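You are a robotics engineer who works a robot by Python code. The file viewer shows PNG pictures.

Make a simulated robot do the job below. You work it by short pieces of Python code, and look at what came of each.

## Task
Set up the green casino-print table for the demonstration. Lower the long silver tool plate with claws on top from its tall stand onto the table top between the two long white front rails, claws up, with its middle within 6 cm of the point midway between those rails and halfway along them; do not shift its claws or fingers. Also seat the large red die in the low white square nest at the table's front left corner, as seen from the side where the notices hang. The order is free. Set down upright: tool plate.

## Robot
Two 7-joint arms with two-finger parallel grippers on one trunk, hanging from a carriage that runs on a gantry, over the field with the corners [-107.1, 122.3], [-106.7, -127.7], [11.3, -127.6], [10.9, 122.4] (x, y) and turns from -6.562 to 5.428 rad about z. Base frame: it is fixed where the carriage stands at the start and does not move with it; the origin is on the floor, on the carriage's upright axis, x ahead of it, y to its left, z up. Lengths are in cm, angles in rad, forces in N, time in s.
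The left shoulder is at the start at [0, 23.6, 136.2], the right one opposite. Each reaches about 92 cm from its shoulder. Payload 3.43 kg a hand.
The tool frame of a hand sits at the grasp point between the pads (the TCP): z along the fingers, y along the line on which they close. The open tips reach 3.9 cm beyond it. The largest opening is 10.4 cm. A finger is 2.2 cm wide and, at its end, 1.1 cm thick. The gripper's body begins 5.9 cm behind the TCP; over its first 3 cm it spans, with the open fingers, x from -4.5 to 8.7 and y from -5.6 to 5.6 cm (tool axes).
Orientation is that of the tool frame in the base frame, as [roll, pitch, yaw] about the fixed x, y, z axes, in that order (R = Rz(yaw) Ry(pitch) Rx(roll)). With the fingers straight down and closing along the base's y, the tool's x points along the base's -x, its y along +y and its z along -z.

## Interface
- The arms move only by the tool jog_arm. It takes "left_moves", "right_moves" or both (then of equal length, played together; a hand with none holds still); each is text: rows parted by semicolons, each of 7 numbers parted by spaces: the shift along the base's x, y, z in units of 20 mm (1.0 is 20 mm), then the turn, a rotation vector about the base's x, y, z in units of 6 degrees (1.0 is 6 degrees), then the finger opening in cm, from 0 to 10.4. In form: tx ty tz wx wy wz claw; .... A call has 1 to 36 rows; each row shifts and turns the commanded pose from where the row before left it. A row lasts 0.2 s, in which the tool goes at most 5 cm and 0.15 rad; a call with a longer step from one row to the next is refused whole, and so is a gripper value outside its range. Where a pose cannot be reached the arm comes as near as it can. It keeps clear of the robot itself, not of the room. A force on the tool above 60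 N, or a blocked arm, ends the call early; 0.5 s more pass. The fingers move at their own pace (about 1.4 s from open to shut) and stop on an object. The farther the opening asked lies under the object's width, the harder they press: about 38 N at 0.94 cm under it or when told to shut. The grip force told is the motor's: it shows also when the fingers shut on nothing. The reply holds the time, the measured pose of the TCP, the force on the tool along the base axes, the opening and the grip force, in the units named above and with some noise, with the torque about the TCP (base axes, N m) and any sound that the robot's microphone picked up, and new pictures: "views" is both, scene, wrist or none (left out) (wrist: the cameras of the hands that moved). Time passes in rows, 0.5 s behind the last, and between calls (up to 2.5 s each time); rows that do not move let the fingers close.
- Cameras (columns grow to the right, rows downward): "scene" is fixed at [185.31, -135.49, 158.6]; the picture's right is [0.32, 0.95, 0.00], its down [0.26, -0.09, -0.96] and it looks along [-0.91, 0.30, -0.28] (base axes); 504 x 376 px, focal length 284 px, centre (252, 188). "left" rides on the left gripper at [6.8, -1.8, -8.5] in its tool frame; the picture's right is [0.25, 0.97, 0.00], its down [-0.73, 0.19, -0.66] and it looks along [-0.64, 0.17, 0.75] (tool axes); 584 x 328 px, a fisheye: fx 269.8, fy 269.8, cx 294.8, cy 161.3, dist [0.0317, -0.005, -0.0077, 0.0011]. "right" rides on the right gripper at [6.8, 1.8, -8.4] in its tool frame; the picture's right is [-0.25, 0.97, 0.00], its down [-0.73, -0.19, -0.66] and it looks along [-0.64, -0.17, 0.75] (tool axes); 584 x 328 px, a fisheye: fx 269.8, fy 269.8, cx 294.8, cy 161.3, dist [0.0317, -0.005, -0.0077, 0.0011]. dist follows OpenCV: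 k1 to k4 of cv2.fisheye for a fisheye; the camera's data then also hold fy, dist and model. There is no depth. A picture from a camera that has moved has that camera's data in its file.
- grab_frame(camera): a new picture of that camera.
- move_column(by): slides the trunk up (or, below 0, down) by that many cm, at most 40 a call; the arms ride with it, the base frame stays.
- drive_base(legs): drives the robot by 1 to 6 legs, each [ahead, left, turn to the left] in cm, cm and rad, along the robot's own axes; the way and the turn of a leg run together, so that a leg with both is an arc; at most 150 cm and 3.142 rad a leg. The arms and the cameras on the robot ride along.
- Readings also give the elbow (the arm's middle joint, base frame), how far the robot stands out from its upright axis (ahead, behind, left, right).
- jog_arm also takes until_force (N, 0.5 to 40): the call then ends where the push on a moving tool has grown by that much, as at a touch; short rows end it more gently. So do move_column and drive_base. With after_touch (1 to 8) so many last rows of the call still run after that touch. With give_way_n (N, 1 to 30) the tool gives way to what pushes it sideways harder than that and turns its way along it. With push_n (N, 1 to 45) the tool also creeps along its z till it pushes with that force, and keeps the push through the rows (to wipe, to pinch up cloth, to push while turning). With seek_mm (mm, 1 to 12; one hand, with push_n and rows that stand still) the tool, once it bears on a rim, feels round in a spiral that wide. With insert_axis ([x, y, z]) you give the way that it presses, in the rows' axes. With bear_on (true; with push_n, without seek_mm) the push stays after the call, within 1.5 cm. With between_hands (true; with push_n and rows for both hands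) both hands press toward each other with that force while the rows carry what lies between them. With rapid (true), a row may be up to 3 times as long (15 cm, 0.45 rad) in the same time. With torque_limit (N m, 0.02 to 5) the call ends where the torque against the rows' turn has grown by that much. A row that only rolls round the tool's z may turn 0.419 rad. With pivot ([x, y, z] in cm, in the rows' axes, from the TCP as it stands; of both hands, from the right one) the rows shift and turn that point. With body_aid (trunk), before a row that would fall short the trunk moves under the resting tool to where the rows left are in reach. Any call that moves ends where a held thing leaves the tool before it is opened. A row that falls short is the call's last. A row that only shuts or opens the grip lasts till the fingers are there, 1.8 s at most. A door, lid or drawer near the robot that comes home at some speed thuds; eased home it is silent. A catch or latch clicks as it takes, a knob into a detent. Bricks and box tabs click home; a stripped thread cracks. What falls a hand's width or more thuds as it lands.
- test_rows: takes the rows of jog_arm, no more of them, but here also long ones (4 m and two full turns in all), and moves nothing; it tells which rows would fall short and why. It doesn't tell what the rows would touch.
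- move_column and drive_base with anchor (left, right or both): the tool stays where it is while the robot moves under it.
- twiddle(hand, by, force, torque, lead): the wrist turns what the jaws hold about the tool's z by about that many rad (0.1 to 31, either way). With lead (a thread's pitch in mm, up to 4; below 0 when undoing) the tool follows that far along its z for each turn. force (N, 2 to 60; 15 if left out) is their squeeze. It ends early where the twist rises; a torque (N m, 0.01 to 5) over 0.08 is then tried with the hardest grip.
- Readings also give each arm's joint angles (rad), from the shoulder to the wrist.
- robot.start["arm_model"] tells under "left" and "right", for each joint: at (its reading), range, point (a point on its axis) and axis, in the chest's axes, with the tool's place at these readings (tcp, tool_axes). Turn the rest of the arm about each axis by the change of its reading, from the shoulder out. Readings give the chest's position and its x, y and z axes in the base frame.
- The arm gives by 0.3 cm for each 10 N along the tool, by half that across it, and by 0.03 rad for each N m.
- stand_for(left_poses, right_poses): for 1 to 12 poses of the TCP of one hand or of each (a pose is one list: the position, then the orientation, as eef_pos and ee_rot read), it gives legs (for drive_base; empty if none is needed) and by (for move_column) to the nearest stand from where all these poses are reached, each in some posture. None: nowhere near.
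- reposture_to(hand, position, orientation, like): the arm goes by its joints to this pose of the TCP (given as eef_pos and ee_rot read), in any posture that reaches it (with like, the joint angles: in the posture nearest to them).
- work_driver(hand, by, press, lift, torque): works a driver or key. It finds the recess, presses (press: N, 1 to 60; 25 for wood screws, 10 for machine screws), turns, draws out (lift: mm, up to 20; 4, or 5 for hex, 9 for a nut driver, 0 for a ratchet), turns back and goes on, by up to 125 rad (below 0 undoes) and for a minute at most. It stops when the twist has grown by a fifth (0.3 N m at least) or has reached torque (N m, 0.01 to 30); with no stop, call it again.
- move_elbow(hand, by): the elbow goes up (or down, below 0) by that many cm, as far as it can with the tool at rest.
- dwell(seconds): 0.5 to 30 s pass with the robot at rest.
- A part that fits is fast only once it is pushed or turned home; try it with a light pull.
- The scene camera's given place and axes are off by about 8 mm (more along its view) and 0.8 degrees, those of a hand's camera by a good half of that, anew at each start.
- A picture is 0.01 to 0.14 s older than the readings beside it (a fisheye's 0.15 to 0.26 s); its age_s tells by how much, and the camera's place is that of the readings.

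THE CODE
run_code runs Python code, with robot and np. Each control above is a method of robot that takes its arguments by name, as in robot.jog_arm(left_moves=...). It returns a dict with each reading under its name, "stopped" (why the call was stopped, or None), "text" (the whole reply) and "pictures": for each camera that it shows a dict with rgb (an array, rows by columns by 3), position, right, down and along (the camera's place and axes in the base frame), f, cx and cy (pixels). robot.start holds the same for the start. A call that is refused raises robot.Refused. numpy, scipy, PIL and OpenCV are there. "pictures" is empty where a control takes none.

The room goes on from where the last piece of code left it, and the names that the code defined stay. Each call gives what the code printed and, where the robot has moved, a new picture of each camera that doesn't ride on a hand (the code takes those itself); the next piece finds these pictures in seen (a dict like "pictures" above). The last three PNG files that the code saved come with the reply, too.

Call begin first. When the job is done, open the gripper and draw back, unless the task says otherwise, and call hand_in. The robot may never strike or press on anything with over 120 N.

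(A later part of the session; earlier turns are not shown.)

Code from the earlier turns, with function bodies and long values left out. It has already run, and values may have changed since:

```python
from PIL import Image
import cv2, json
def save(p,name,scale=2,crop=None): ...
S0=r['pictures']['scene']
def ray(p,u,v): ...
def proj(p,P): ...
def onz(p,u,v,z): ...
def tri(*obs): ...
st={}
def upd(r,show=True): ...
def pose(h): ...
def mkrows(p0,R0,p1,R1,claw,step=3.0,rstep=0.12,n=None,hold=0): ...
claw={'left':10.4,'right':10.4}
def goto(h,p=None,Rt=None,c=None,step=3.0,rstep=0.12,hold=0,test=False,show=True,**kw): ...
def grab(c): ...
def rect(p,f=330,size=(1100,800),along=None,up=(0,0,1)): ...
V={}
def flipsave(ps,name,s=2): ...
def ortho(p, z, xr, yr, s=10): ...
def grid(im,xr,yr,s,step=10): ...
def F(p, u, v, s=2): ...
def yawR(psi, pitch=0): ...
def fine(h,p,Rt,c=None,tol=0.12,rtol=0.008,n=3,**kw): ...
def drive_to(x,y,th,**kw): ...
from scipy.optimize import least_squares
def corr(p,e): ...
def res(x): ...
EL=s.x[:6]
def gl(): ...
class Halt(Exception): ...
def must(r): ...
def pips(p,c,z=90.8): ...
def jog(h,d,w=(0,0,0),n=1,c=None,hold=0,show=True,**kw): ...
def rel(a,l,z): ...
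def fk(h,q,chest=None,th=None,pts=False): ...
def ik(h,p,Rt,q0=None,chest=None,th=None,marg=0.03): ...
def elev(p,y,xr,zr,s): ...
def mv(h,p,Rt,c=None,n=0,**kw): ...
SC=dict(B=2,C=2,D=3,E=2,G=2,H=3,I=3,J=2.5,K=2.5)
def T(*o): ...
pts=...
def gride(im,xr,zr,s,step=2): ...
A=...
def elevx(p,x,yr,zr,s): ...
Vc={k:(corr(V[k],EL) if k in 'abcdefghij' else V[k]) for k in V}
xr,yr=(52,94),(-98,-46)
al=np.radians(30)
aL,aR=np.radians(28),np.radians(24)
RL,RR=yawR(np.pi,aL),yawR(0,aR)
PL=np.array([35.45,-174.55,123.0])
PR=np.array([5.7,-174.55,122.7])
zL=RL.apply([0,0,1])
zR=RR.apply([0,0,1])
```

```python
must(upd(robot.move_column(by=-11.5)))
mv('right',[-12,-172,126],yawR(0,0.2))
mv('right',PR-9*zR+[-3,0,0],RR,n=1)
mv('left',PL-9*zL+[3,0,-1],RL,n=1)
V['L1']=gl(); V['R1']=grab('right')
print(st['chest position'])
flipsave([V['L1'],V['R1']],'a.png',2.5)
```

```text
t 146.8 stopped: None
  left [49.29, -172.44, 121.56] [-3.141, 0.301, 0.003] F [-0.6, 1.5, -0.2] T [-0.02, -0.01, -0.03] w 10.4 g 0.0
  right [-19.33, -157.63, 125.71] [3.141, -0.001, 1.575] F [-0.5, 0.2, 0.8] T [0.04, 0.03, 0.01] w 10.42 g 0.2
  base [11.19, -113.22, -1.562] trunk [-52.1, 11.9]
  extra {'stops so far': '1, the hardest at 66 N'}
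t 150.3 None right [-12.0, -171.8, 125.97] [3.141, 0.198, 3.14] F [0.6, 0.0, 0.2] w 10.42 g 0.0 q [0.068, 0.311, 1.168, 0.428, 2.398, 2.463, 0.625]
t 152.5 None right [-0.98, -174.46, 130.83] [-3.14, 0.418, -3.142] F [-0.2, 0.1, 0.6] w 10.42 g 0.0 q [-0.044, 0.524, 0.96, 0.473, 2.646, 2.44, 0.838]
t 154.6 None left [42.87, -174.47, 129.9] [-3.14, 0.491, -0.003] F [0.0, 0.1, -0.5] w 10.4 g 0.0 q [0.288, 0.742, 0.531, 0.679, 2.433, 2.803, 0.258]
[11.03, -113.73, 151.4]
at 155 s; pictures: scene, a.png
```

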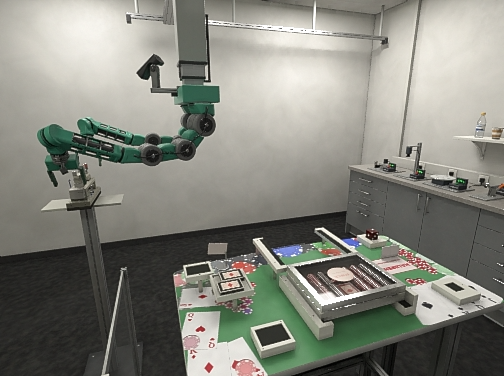

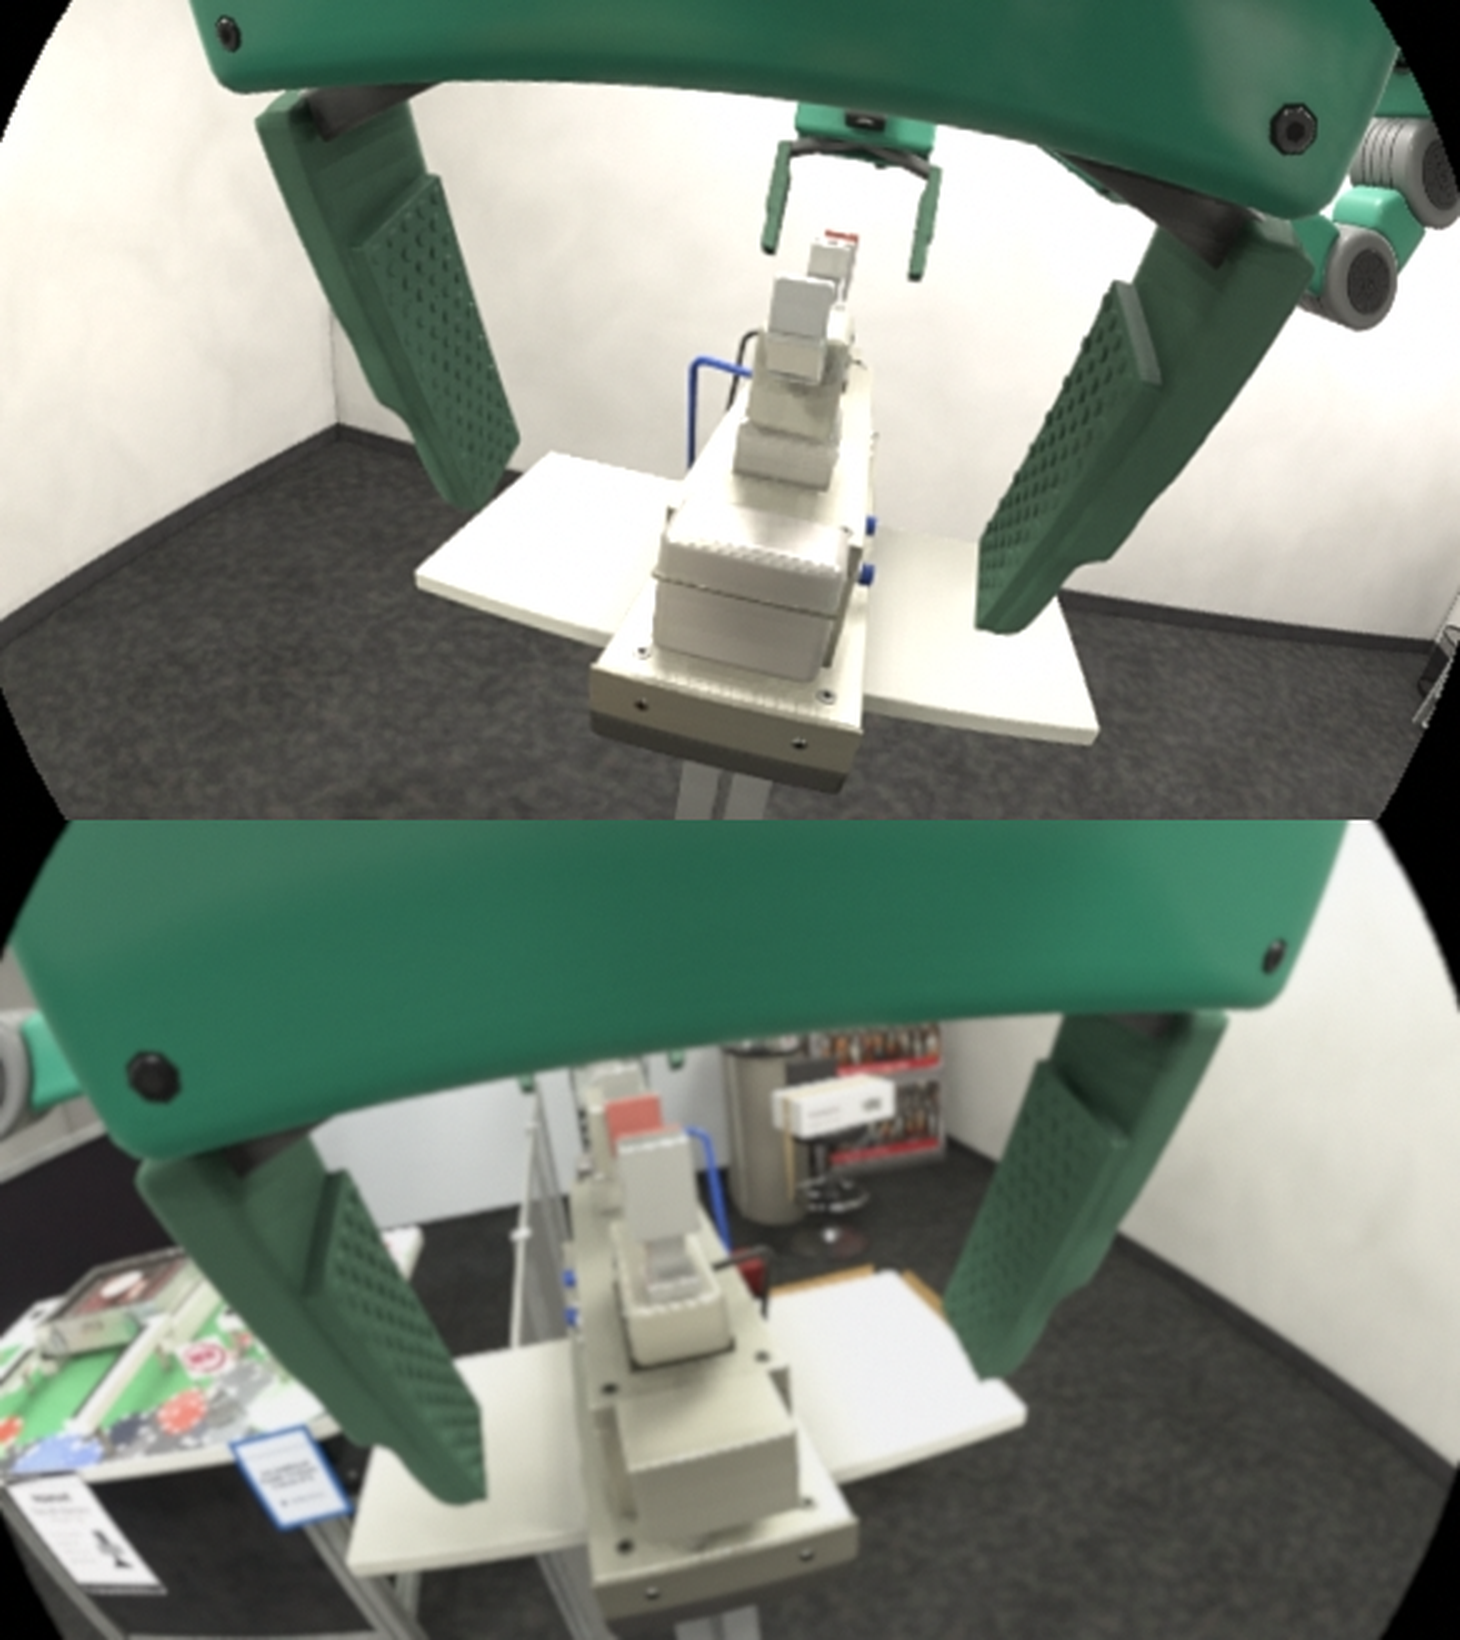

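```python
pl_,Rl_=pose('left')
def tool_cam(p,pos,Rt):
    q=dict(p);Ri=Rt.inv()
    q['position']=Ri.apply(p['position']-pos)
    for k in('right','down','along'):q[k]=Ri.apply(p[k])
    return q
TC=tool_cam(V['L1'],pl_,Rl_);print(TC['position'])
for nm,u,v,y in (('10.4 R near',781,502,-5.2),('10.4 R far',783,435,-5.2),('10.4 L near',385,407,5.2),('10.4 L far',415,353,5.2),('8 L near',418,408,4),('8 L far',448,357,4),('3.9 L near',496,412,1.96),('3.9 L far',515,364,1.96)):
    o,d=ray(*F(TC,u,v));print(nm,o+d*(y-o[1])/d[1])
SC['L1']=2.5
print('end1',T(('J',698,575),('K',647,1351-820),('L1',642,706)),'end2',T(('J',803,633),('K',793,1383-820),('L1',799,743)))
print('baseBL',T(('K',647,1302-820),('L1',643,652)),T(('K',815,1337-820),('L1',827,695),('E',583,406)))
known=[([9.26,-171.63,122.1],(610,1388)),([9.26,-177.45,122.05],(763,1356)),([7.0,-170.75,116.25],(626,1546)),([7.0,-178.25,116.2],(808,1503)),([5.5,-171.5,114.85],(652,1593)),([5.5,-177.6,114.85],(806,1554)),([22.2,-169.9,117.7],(571,1316)),([26.8,-169.9,117.7],(569,1278)),([11.7,-156.6,112.1],(347,1556))]
def rr(e):
    q=corr(V['R1'],e);out=[]
    for P,(u,v) in known:
        _,uu,vv=F(q,u,v-820,2.5);out+=list(proj(q,P)[0]-[uu,vv])
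    return np.array(out+list(e[:3]/0.2)+list(e[3:]/0.004))
print(rr(np.zeros(6)));s=least_squares(rr,np.zeros(6),loss='soft_l1');ER=s.x;print(s.fun,ER[:3],np.degrees(ER[3:]))
```

```text
[ 6.99 -1.58 -8.3 ]
10.4 R near [ 0.99 -5.2   3.58]
10.4 R far [-1.06 -5.2   3.74]
10.4 L near [1.04 5.2  3.35]
10.4 L far [-0.88  5.2   3.36]
8 L near [1.13 4.   2.75]
8 L far [-0.72  4.    2.94]
3.9 L near [0.87 1.96 2.42]
3.9 L far [-0.55  1.96  2.34]
end1 (array([  35.43, -177.58,  114.83]), array([0.08, 0.03, 0.11])) end2 (array([  35.43, -171.53,  114.9 ]), array([0.06, 0.02, 0.04]))
baseBL (array([  34.89, -177.79,  117.01]), array([0.02, 0.02])) (array([  33.89, -170.95,  116.17]), array([0.08, 0.08, 0.01]))
[3.89 8.48 1.99 8.75 4.6  7.74 1.47 8.4  2.32 7.35 1.67 7.27 1.79 4.75 1.88 4.22 1.18 0.88 0.   0.   0.   0.   0.   0.  ]
[ 1.27  0.17 -0.56  0.37  2.29  0.48 -0.48  0.94  0.11  0.28 -0.15 -0.02 -0.03 -0.54  0.18 -0.53 -0.8  -4.26  1.07  3.77  0.25 -0.09  0.43 -1.19] [0.21 0.75 0.05] [-0.02  0.1  -0.27]
at 155 s; pictures: none, as the robot has not moved
```

```python
for nm,u,v,x in (('10.4 R near',781,502,1),('10.4 L near',385,407,1),('8 L near',418,408,1),('8 R near',743,487,1),('3.9 L near',496,412,1),('3.9 R near',663,456,1)):
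    o,d=ray(*F(TC,u,v));print(nm,o+d*(x-o[0])/d[0])
pr_,Rr_=pose('right')
for e in (np.zeros(6),ER):
  TR=tool_cam(corr(V['R1'],e),pr_,Rr_)
  for nm,u,v,x in (('L near',483,680,1),('R near',982,560,1),('L far',480,590,-1),('R far',945,505,-1)):
    o,d=ray(*F(TR,u,v,2.5));print(nm,o+d*(x-o[0])/d[0])
for y in(-5.75,5.75):
    P=pr_+Rr_.apply([0,y,3.7]);uv=proj(V['L1'],P)[0];print(P,(583-uv[0]+.5)*2.5,(327-uv[1]+.5)*2.5)
```

```text
10.4 R near [ 1.   -5.2   3.57]
10.4 L near [1.   5.25 3.44]
8 L near [1.   4.12 2.98]
8 R near [ 1.   -4.1   3.16]
3.9 L near [1.   1.88 2.19]
3.9 R near [ 1.   -2.05  2.45]
L near [1.   5.71 5.65]
R near [ 1.   -6.49  5.73]
L far [-1.    5.45  5.11]
R far [-1.   -6.5   6.11]
L near [1.   5.34 3.69]
R near [ 1.   -5.49  3.61]
L far [-1.    5.23  3.58]
R far [-1.   -5.73  4.38]
[   0.51 -180.24  127.48] 768.3630977338762 249.5350334019237
[   0.52 -168.74  127.46] 914.2281732742589 276.1635924555754
at 155 s; pictures: none, as the robot has not moved
```

```python
def gr(): return corr(grab('right'),ER)
PL=np.array([35.15,-174.55,122.4]);PR=np.array([5.85,-174.55,122.0])
mv('left',PL-5*zL,RL,c=8.6,n=2,step=1.5)
mv('right',PR-5*zR,RR,c=8.6,n=2,step=1.5)
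V['L2']=gl();V['R2']=gr()
def boxpts(x0,x1,y0,y1,z0,z1):
    E=[]
    for y in(y0,y1):
        for z in(z0,z1):E.append(([x0,y,z],[x1,y,z]))
    for x in(x0,x1):
        for z in(z0,z1):E.append(([x,y0,z],[x,y1,z]))
        for y in(y0,y1):E.append(([x,y,z0],[x,y,z1]))
    return E
def draw(p,E,s=2.5,col=(255,0,255)):
    im=cv2.resize(p['rgb'][::-1,::-1],None,fx=s,fy=s,interpolation=cv2.INTER_CUBIC)
    for a,b in E:
        P=np.linspace(a,b,14);uv=proj(p,P);uv=np.stack([(583-uv[:,0]+.5)*s-.5,(327-uv[:,1]+.5)*s-.5],1)
        if np.abs(uv).max()<4000: cv2.polylines(im,[np.round(uv).astype(np.int32)],False,col,1,cv2.LINE_AA)
    return im
EBL=boxpts(32.5,35.4,-177.45,-171.65,118.2,122.7);EBR=boxpts(5.0,8.4,-177.5,-171.65,118.7,122.2)
Image.fromarray(np.vstack([draw(V['L2'],EBL),draw(V['R2'],EBR)])).save('a.png')
```

```text
t 156.8 None left [37.47, -174.61, 126.85] [-3.14, 0.492, 0.005] F [0.2, -0.4, 0.1] w 8.59 g 0.1 q [0.206, 0.667, 0.454, 0.841, 2.536, 2.691, 0.443]
t 159.9 None right [3.78, -174.58, 126.52] [3.137, 0.419, -3.14] F [0.4, 1.0, -0.9] w 8.59 g 0.1 q [-0.12, 0.517, 0.848, 0.531, 2.735, 2.293, 0.981]
at 160 s; pictures: scene, a.png
```

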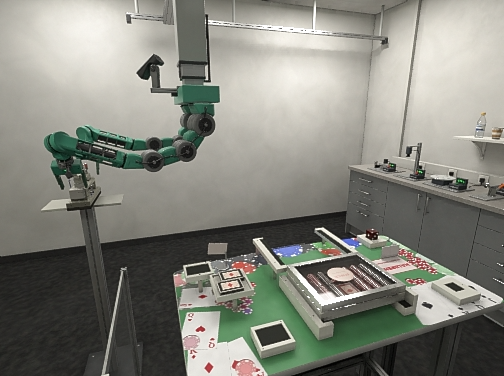

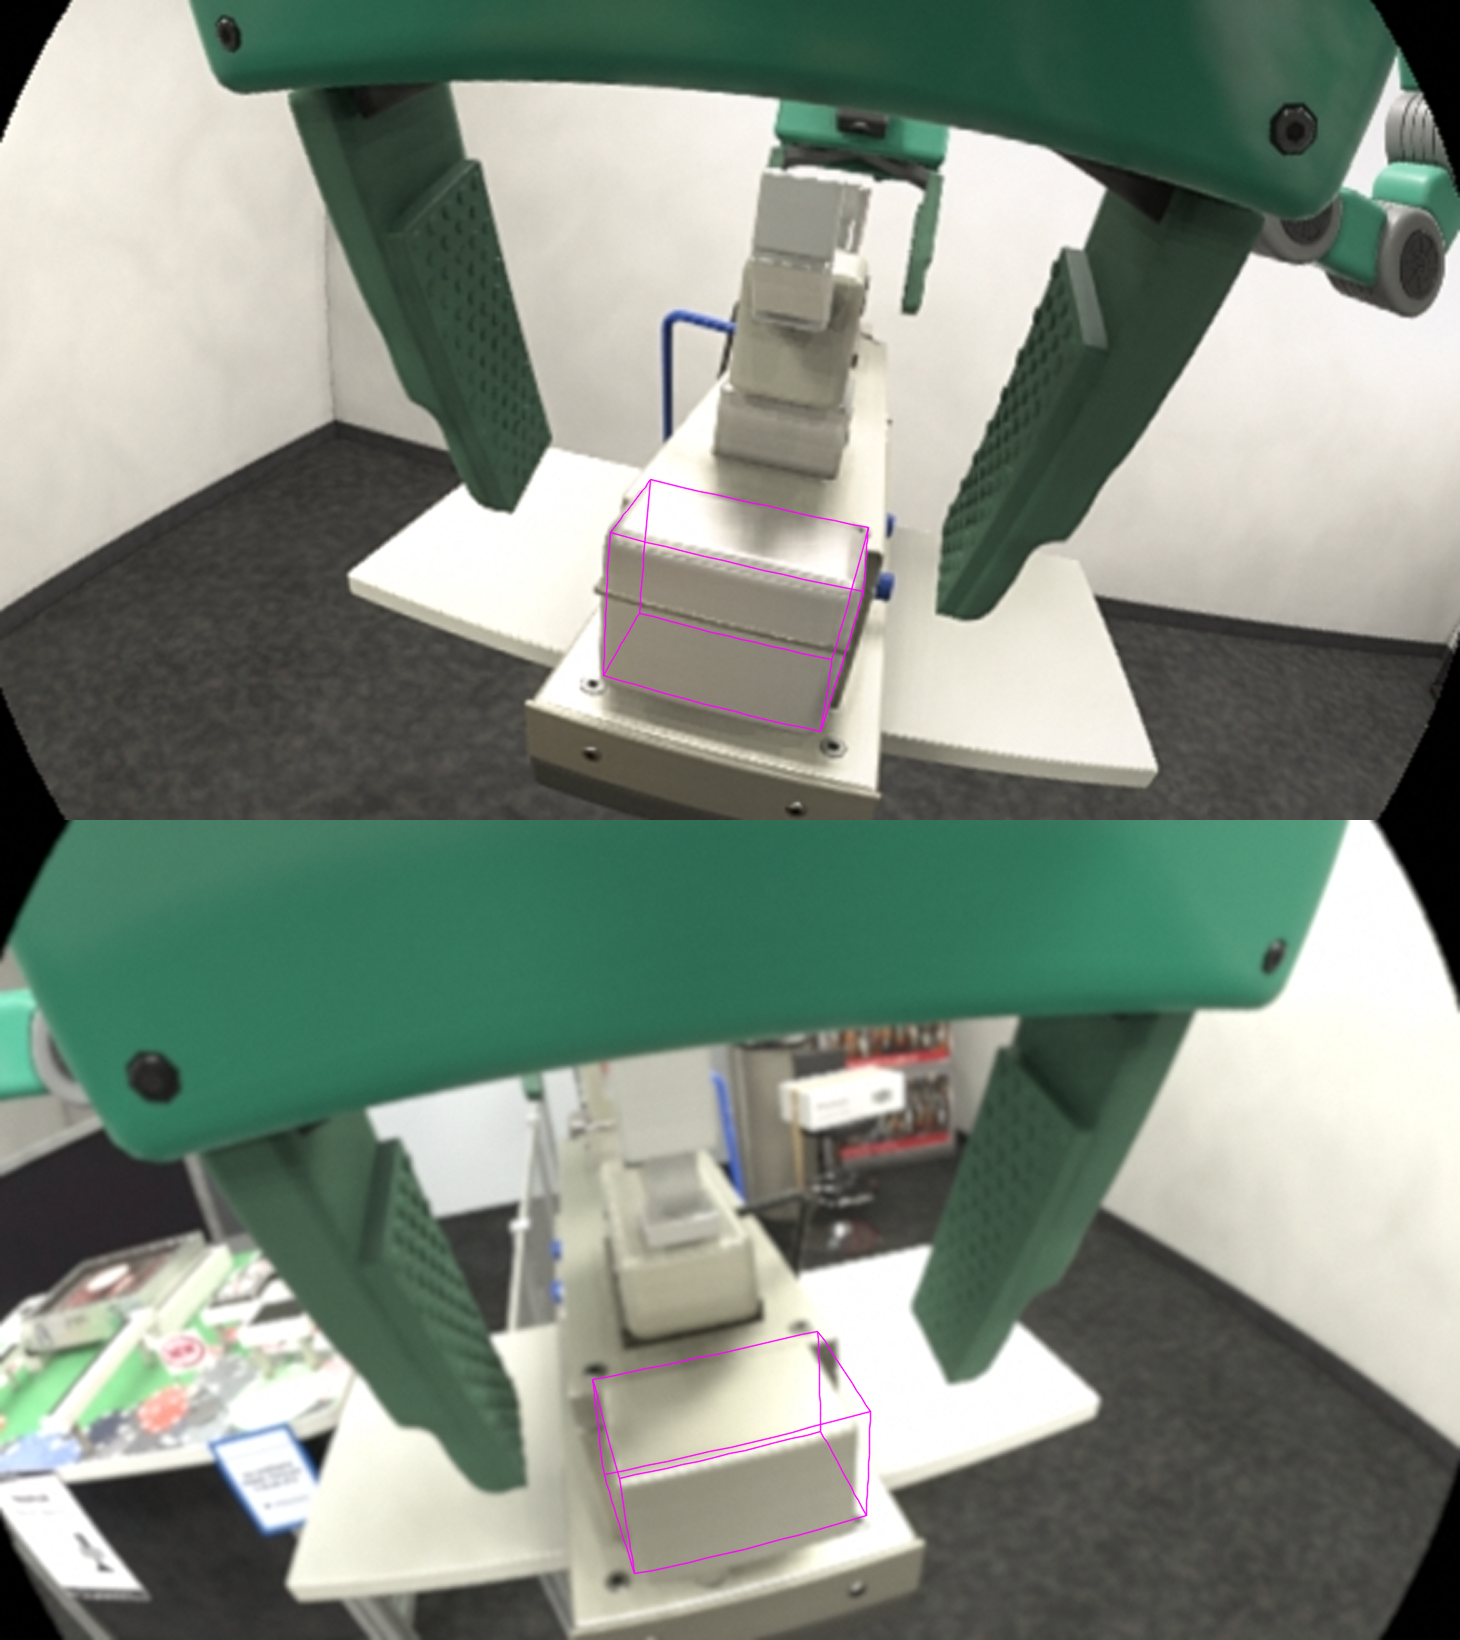

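```python
print(st['right_elbow'])
must(upd(robot.move_elbow(hand='right',by=-3)));print(st['right_joint angles'],st['right_elbow'])
PR[1]=-174.45
goto('right',PR,RR,test=True);goto('left',PL,RL,test=True)
must(goto('left',PL,RL,step=0.5,hold=2,until_force=3))
must(goto('right',PR,RR,step=0.5,hold=2,until_force=3))
print(st['left_joint angles'],st['right_joint angles'])
V['L3']=gl();V['R3']=gr()
Image.fromarray(np.vstack([draw(V['L3'],EBL),draw(V['R3'],EBR)])).save('a.png')
save(grab('scene'),'b.png',8,(20,110,170,230))
```

```text
[-9.49, -137.86, 137.86]
t 161.0 stopped: None
  left [37.52, -174.47, 126.73] [3.141, 0.492, 0.005] F [0.5, -0.3, 0.6] T [-0.02, -0.02, 0.03] w 8.59 g 0.1
  right [3.79, -174.54, 126.5] [3.137, 0.419, -3.14] F [-0.5, 0.8, 1.1] T [0.0, -0.02, 0.0] w 8.59 g 0.1
  base [11.19, -113.22, -1.562] trunk [-52.7, 11.3]
  extra {'stops so far': '1, the hardest at 66 N'}
[-0.122, 0.574, 0.714, 0.684, 2.656, 2.421, 0.927] [-9.35, -138.82, 134.65]
every row is in reach
every row is in reach
t 163.6 stopped: None
  left [35.01, -174.62, 122.63] [3.139, 0.484, 0.001] F [0.7, -0.1, 0.7] T [-0.02, 0.01, 0.02] w 8.59 g 0.1
  right [3.79, -174.61, 126.56] [3.138, 0.419, -3.14] F [0.6, -0.7, -0.3] T [0.01, -0.01, -0.02] w 8.59 g 0.0
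  base [11.19, -113.22, -1.562] trunk [-50.7, 13.3]
  extra {'left_mean force': [-0.4, 0.65, 0.03], 'right_mean force': [-0.02, 0.24, 0.12], "left joints allow a turn about the tool's z of": [3.665, -2.443], 'stops so far': '1, the hardest at 66 N'}
t 166.3 stopped: None
  left [35.02, -174.62, 122.64] [3.139, 0.484, 0.001] F [-0.4, -0.7, 0.5] T [0.0, -0.03, 0.01] w 8.59 g 0.1
  right [5.83, -174.55, 122.01] [3.14, 0.42, -3.138] F [-0.7, 0.8, -0.1] T [0.02, 0.0, 0.04] w 8.59 g 0.1
  base [11.19, -113.22, -1.562] trunk [-50.7, 13.3]
  extra {'left_mean force': [-0.3, -0.41, -0.17], 'right_mean force': [-0.52, 0.09, 0.14], "right joints allow a turn about the tool's z of": [1.92, -4.014], 'stops so far': '1, the hardest at 66 N'}
[0.166, 0.607, 0.483, 0.836, 2.627, 2.564, 0.562] [-0.154, 0.548, 0.632, 0.719, 2.742, 2.279, 1.019]
at 166 s; pictures: scene, a.png, b.png
```

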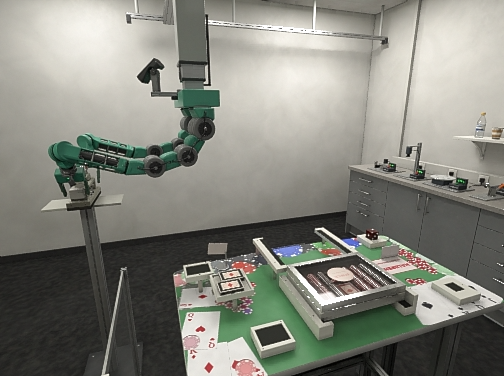

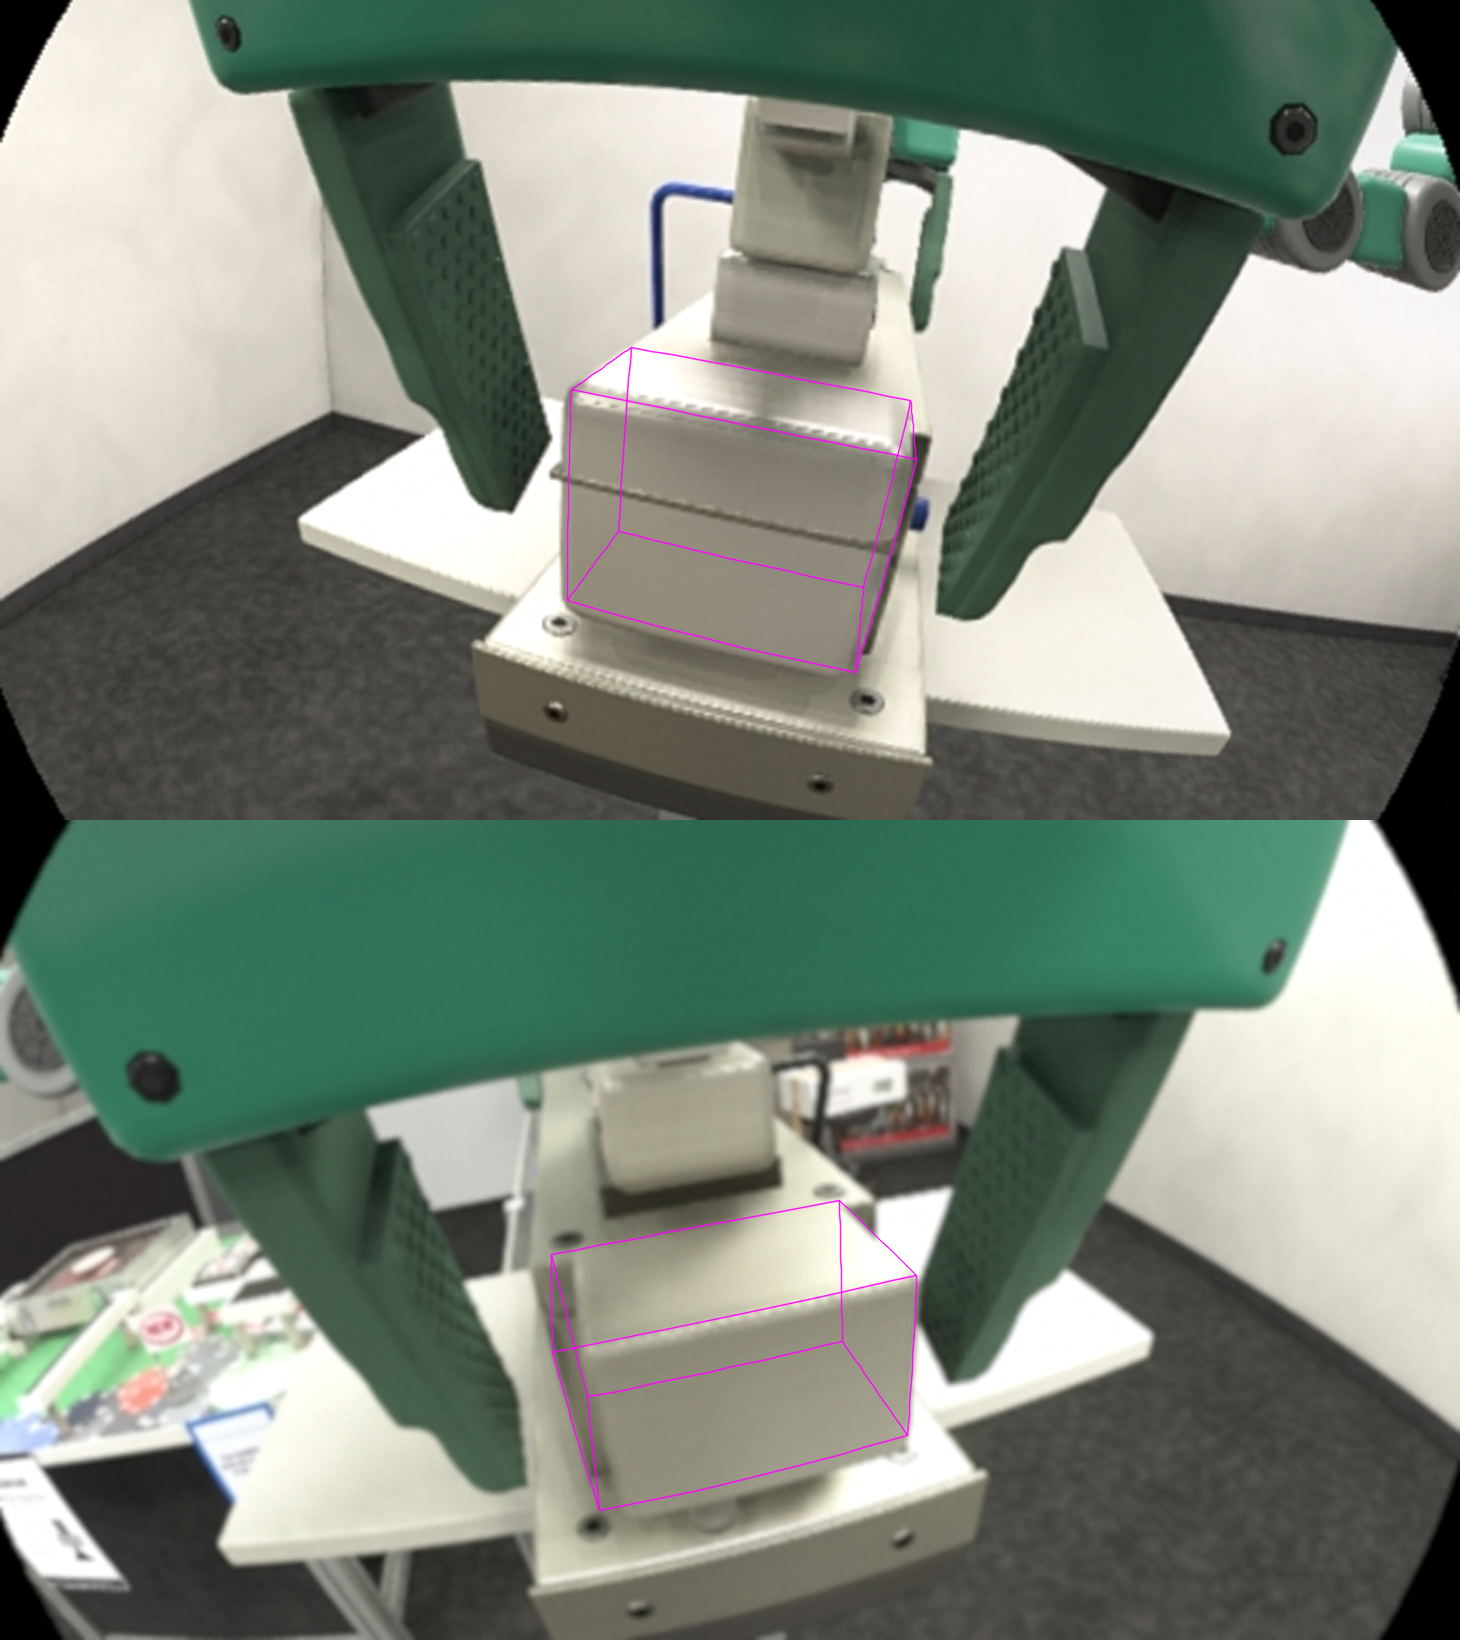

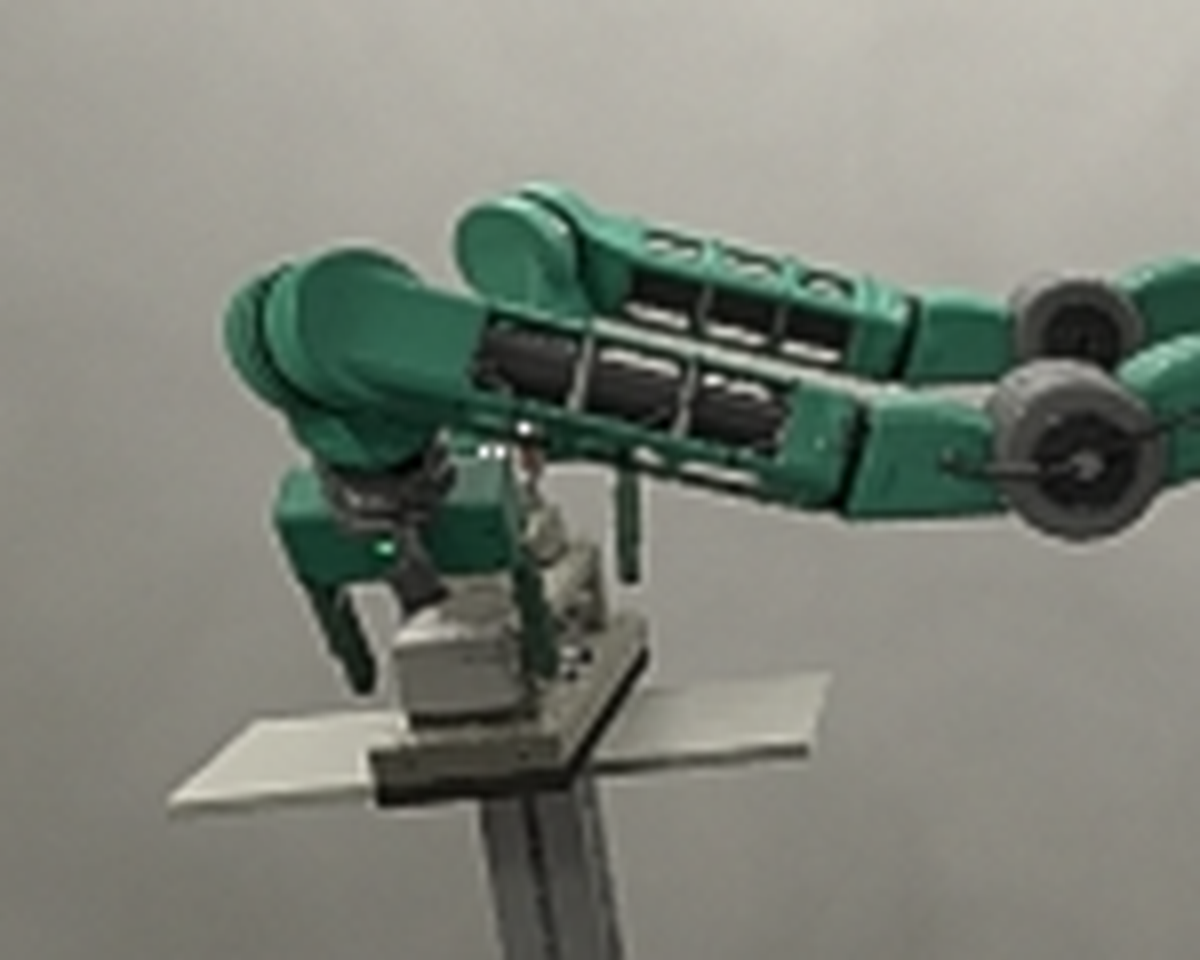

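```python
def both(dl,dr=None,n=1,c=None,hold=0,wl=(0,0,0),wr=(0,0,0),show=True,**kw):
    if dr is None: dr=dl
    if c is not None: claw['left']=claw['right']=c
    mvs={}
    for h,d,w in(('left',dl,wl),('right',dr,wr)):
        row=' '.join('%.5f'%x for x in list(np.array(d)/n/2)+list(np.degrees(w)/n/6))+' %.2f'%claw[h]
        mvs[h+'_moves']=';'.join([row]*n+['0 0 0 0 0 0 %.2f'%claw[h]]*hold)
    return upd(robot.jog_arm(views='none',**mvs,**kw),show)
must(both([0,0,0],c=6.6,hold=3))
assert abs(st['left_gripper_width']-6.6)<0.2 and abs(st['right_gripper_width']-6.6)<0.2
must(both([0,0,0],c=3.5,hold=6))
V['L4']=gl();V['R4']=gr()
G4={h:pose(h) for h in('left','right')}
Image.fromarray(np.vstack([draw(V['L4'],EBL),draw(V['R4'],EBR)])).save('a.png')
```

```text
t 167.8 stopped: None
  left [35.02, -174.62, 122.62] [3.14, 0.485, -0.003] F [0.5, 0.3, 0.3] T [0.02, 0.0, 0.0] w 6.62 g 0.1
  right [5.84, -174.52, 122.01] [3.137, 0.421, 3.134] F [0.0, 0.0, -0.4] T [-0.01, 0.01, 0.0] w 6.61 g 0.1
  base [11.19, -113.22, -1.562] trunk [-50.7, 13.3]
  extra {'left_mean force': [-0.08, 0.0, 0.01], 'right_mean force': [-0.03, -0.28, 0.0], "left joints allow a turn about the tool's z of": [3.665, -2.443], "right joints allow a turn about the tool's z of": [1.92, -4.014], 'stops so far': '1, the hardest at 66 N'}
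t 170.2 stopped: None
  left [35.02, -174.49, 122.56] [-3.141, 0.485, -0.001] F [-0.8, 4.7, -0.3] T [0.0, -0.01, 0.02] w 5.96 g 37.4
  right [5.82, -174.56, 121.85] [3.139, 0.42, 3.137] F [0.4, -4.1, 0.3] T [0.0, 0.03, 0.01] w 5.41 g 38.1
  base [11.19, -113.22, -1.562] trunk [-50.7, 13.3]
  extra {'left_mean force': [-0.33, 4.15, 0.15], 'right_mean force': [0.49, -2.72, -0.11], "left joints allow a turn about the tool's z of": [3.665, -2.443], "right joints allow a turn about the tool's z of": [1.92, -4.014], 'stops so far': '1, the hardest at 66 N'}
at 170 s; pictures: scene, a.png
```

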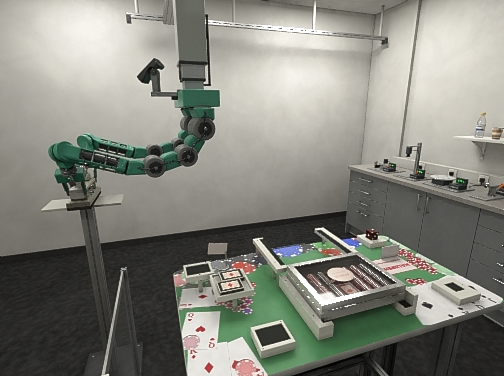

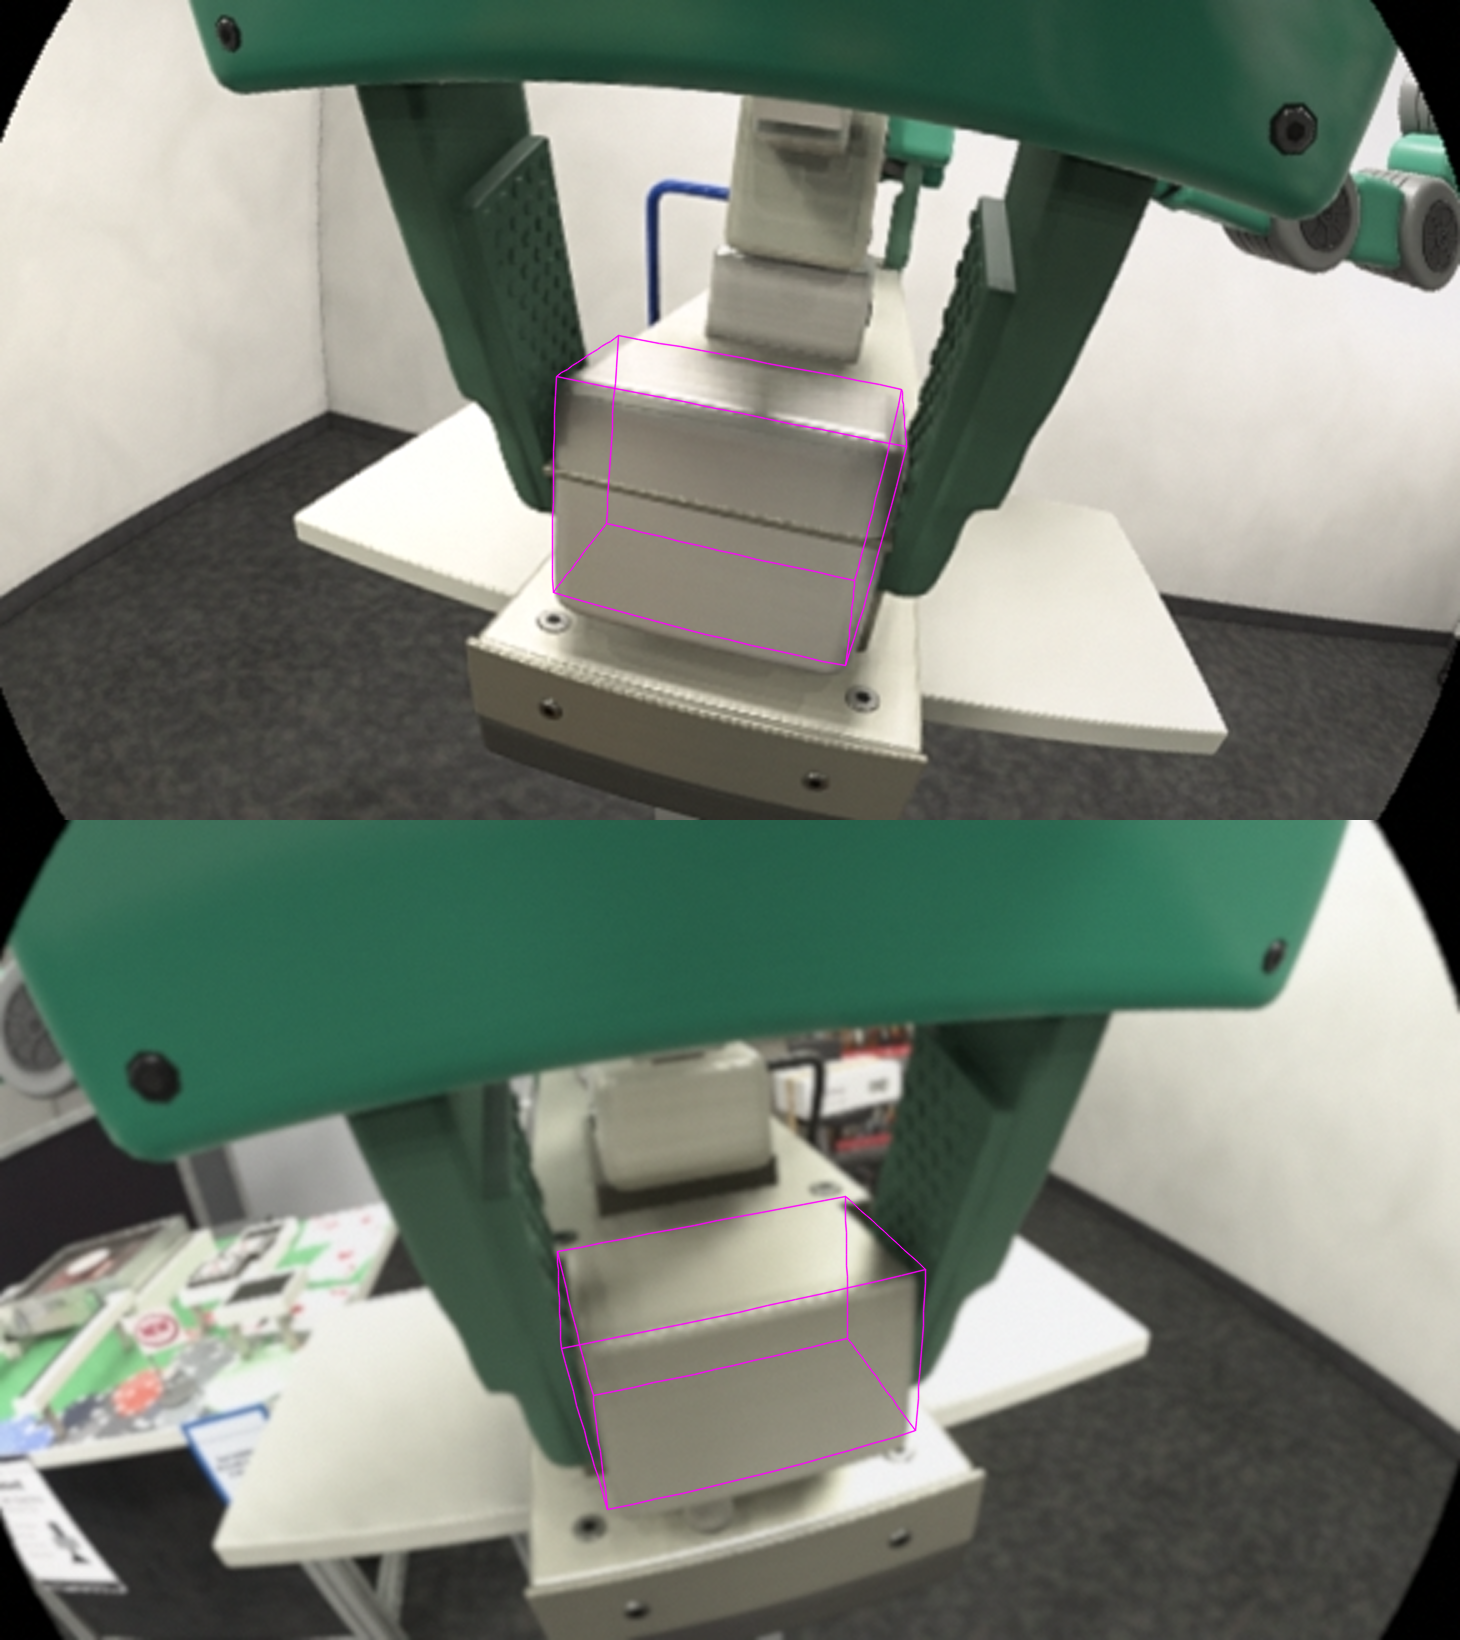

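```python
must(upd(robot.move_column(by=1.5,until_force=35)))
must(upd(robot.dwell(seconds=2)))
V['L5']=gl();V['R5']=gr()
def cmp(a,b):
    return np.hstack([a['rgb'][::-1,::-1][:,150:450],b['rgb'][::-1,::-1][:,150:450]])
Image.fromarray(np.vstack([cmp(V['L4'],V['L5']),cmp(V['R4'],V['R5'])])).resize((1320,1443),Image.LANCZOS).save('a.png')
```

```text
t 171.9 stopped: None
  left [34.97, -174.43, 124.11] [-3.139, 0.485, -0.002] F [-0.9, 0.6, -16.5] T [0.01, -0.03, -0.09] w 5.96 g 37.7
  right [5.88, -174.36, 123.31] [3.137, 0.418, 3.134] F [1.2, -0.4, -15.4] T [-0.05, -0.08, -0.21] w 5.41 g 37.8
  base [11.19, -113.23, -1.562] trunk [-52.2, 11.8]
  extra {'stops so far': '1, the hardest at 66 N'}
t 173.9 stopped: None
  left [34.97, -174.42, 124.1] [-3.141, 0.484, -0.004] F [-1.6, 1.5, -17.9] T [0.0, 0.07, -0.05] w 5.96 g 38.2
  right [5.88, -174.34, 123.3] [3.137, 0.418, 3.134] F [1.6, -1.5, -17.0] T [-0.05, -0.08, -0.22] w 5.41 g 38.3
  base [11.19, -113.22, -1.562] trunk [-52.2, 11.8]
  extra {'left_mean force': [-1.2, 0.78, -16.82], 'right_mean force': [1.43, -1.12, -16.6], 'stops so far': '1, the hardest at 66 N'}
at 174 s; pictures: scene, a.png
```

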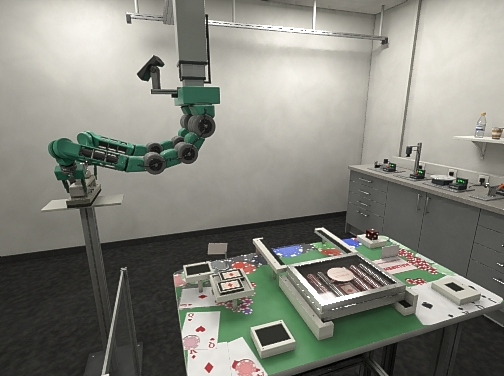

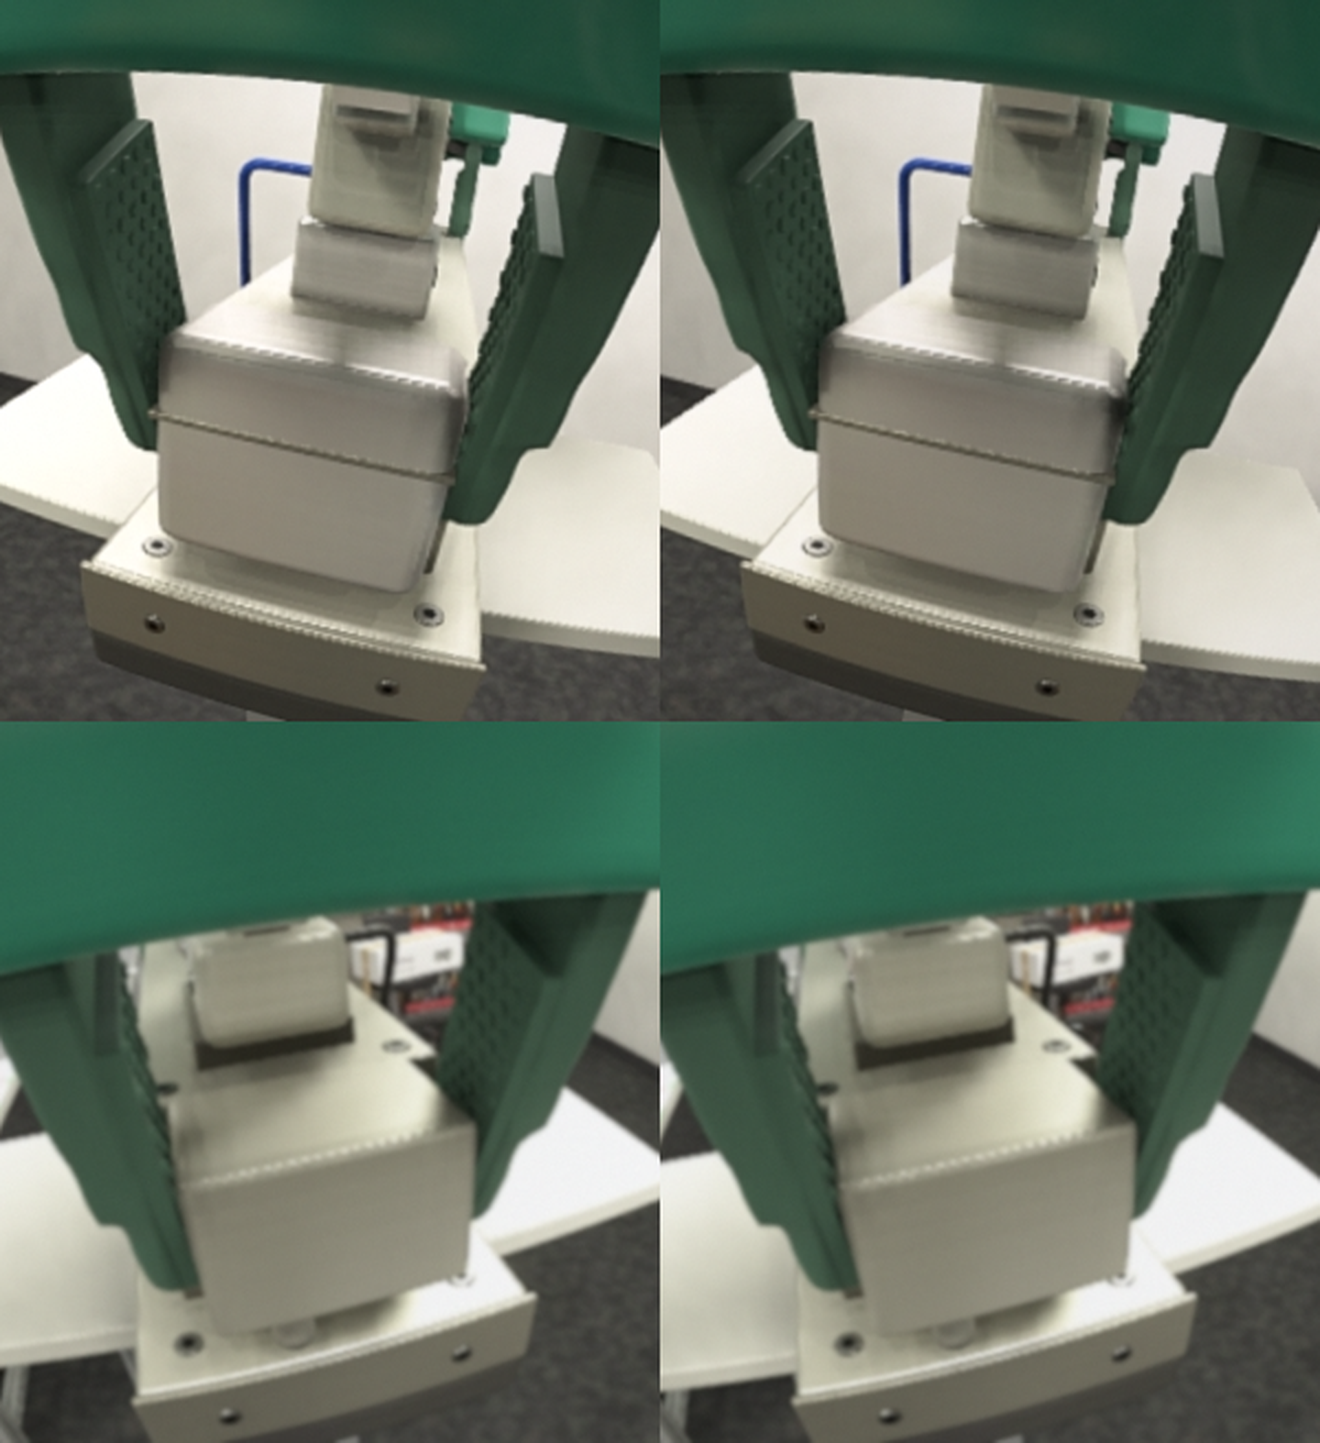

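```python
def slip():
    out=[]
    for nm,ref,g,box in(('L',V['L4'],gl,(225,20,375,85)),('R',V['R4'],gr,(205,25,355,150))):
        a=cv2.cvtColor(ref['rgb'],cv2.COLOR_RGB2GRAY).astype(np.float32);cur=g();b=cv2.cvtColor(cur['rgb'],cv2.COLOR_RGB2GRAY).astype(np.float32)
        x0,y0,x1,y1=box
        m=cv2.matchTemplate(b[max(0,y0-15):y1+15,x0-15:x1+15],a[y0:y1,x0:x1],cv2.TM_CCOEFF_NORMED)
        _,mx,_,loc=cv2.minMaxLoc(m);out.append((nm,loc[0]-15,loc[1]-min(15,y0),round(mx,2)));V[nm+'cur']=cur
    print('slip px',out);return out
must(upd(robot.move_column(by=4,until_force=25)));slip()
must(upd(robot.drive_base(legs=[[0,0,0.7]],until_force=20)));slip()
flipsave([V['Lcur'],V['Rcur']],'a.png',2)
```

```text
t 176.9 stopped: None
  left [34.94, -174.37, 127.96] [-3.141, 0.484, -0.004] F [-2.4, 1.3, -16.8] T [-0.02, 0.05, -0.14] w 5.96 g 37.7
  right [5.83, -174.25, 127.24] [3.137, 0.418, 3.132] F [1.4, -0.9, -16.3] T [0.0, -0.03, -0.23] w 5.41 g 37.9
  base [11.19, -113.22, -1.562] trunk [-56.2, 7.8]
  extra {'stops so far': '1, the hardest at 66 N'}
slip px [('L', 0, 0, 0.99), ('R', 0, 0, 0.99)]
t 183.2 stopped: None
  left [68.9, -143.73, 127.99] [-3.141, 0.485, 0.712] F [-2.1, 0.2, -17.3] T [0.01, 0.07, -0.12] w 5.96 g 37.8
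  right [46.95, -162.76, 127.21] [3.139, 0.417, -2.434] F [1.7, -0.1, -15.7] T [0.04, -0.06, -0.22] w 5.41 g 37.5
  base [11.11, -113.71, -0.848] trunk [-56.0, 8.0]
  extra {'stops so far': '1, the hardest at 66 N'}
slip px [('L', 1, 0, 0.62), ('R', 0, 0, 0.72)]
at 183 s; pictures: scene, a.png
```

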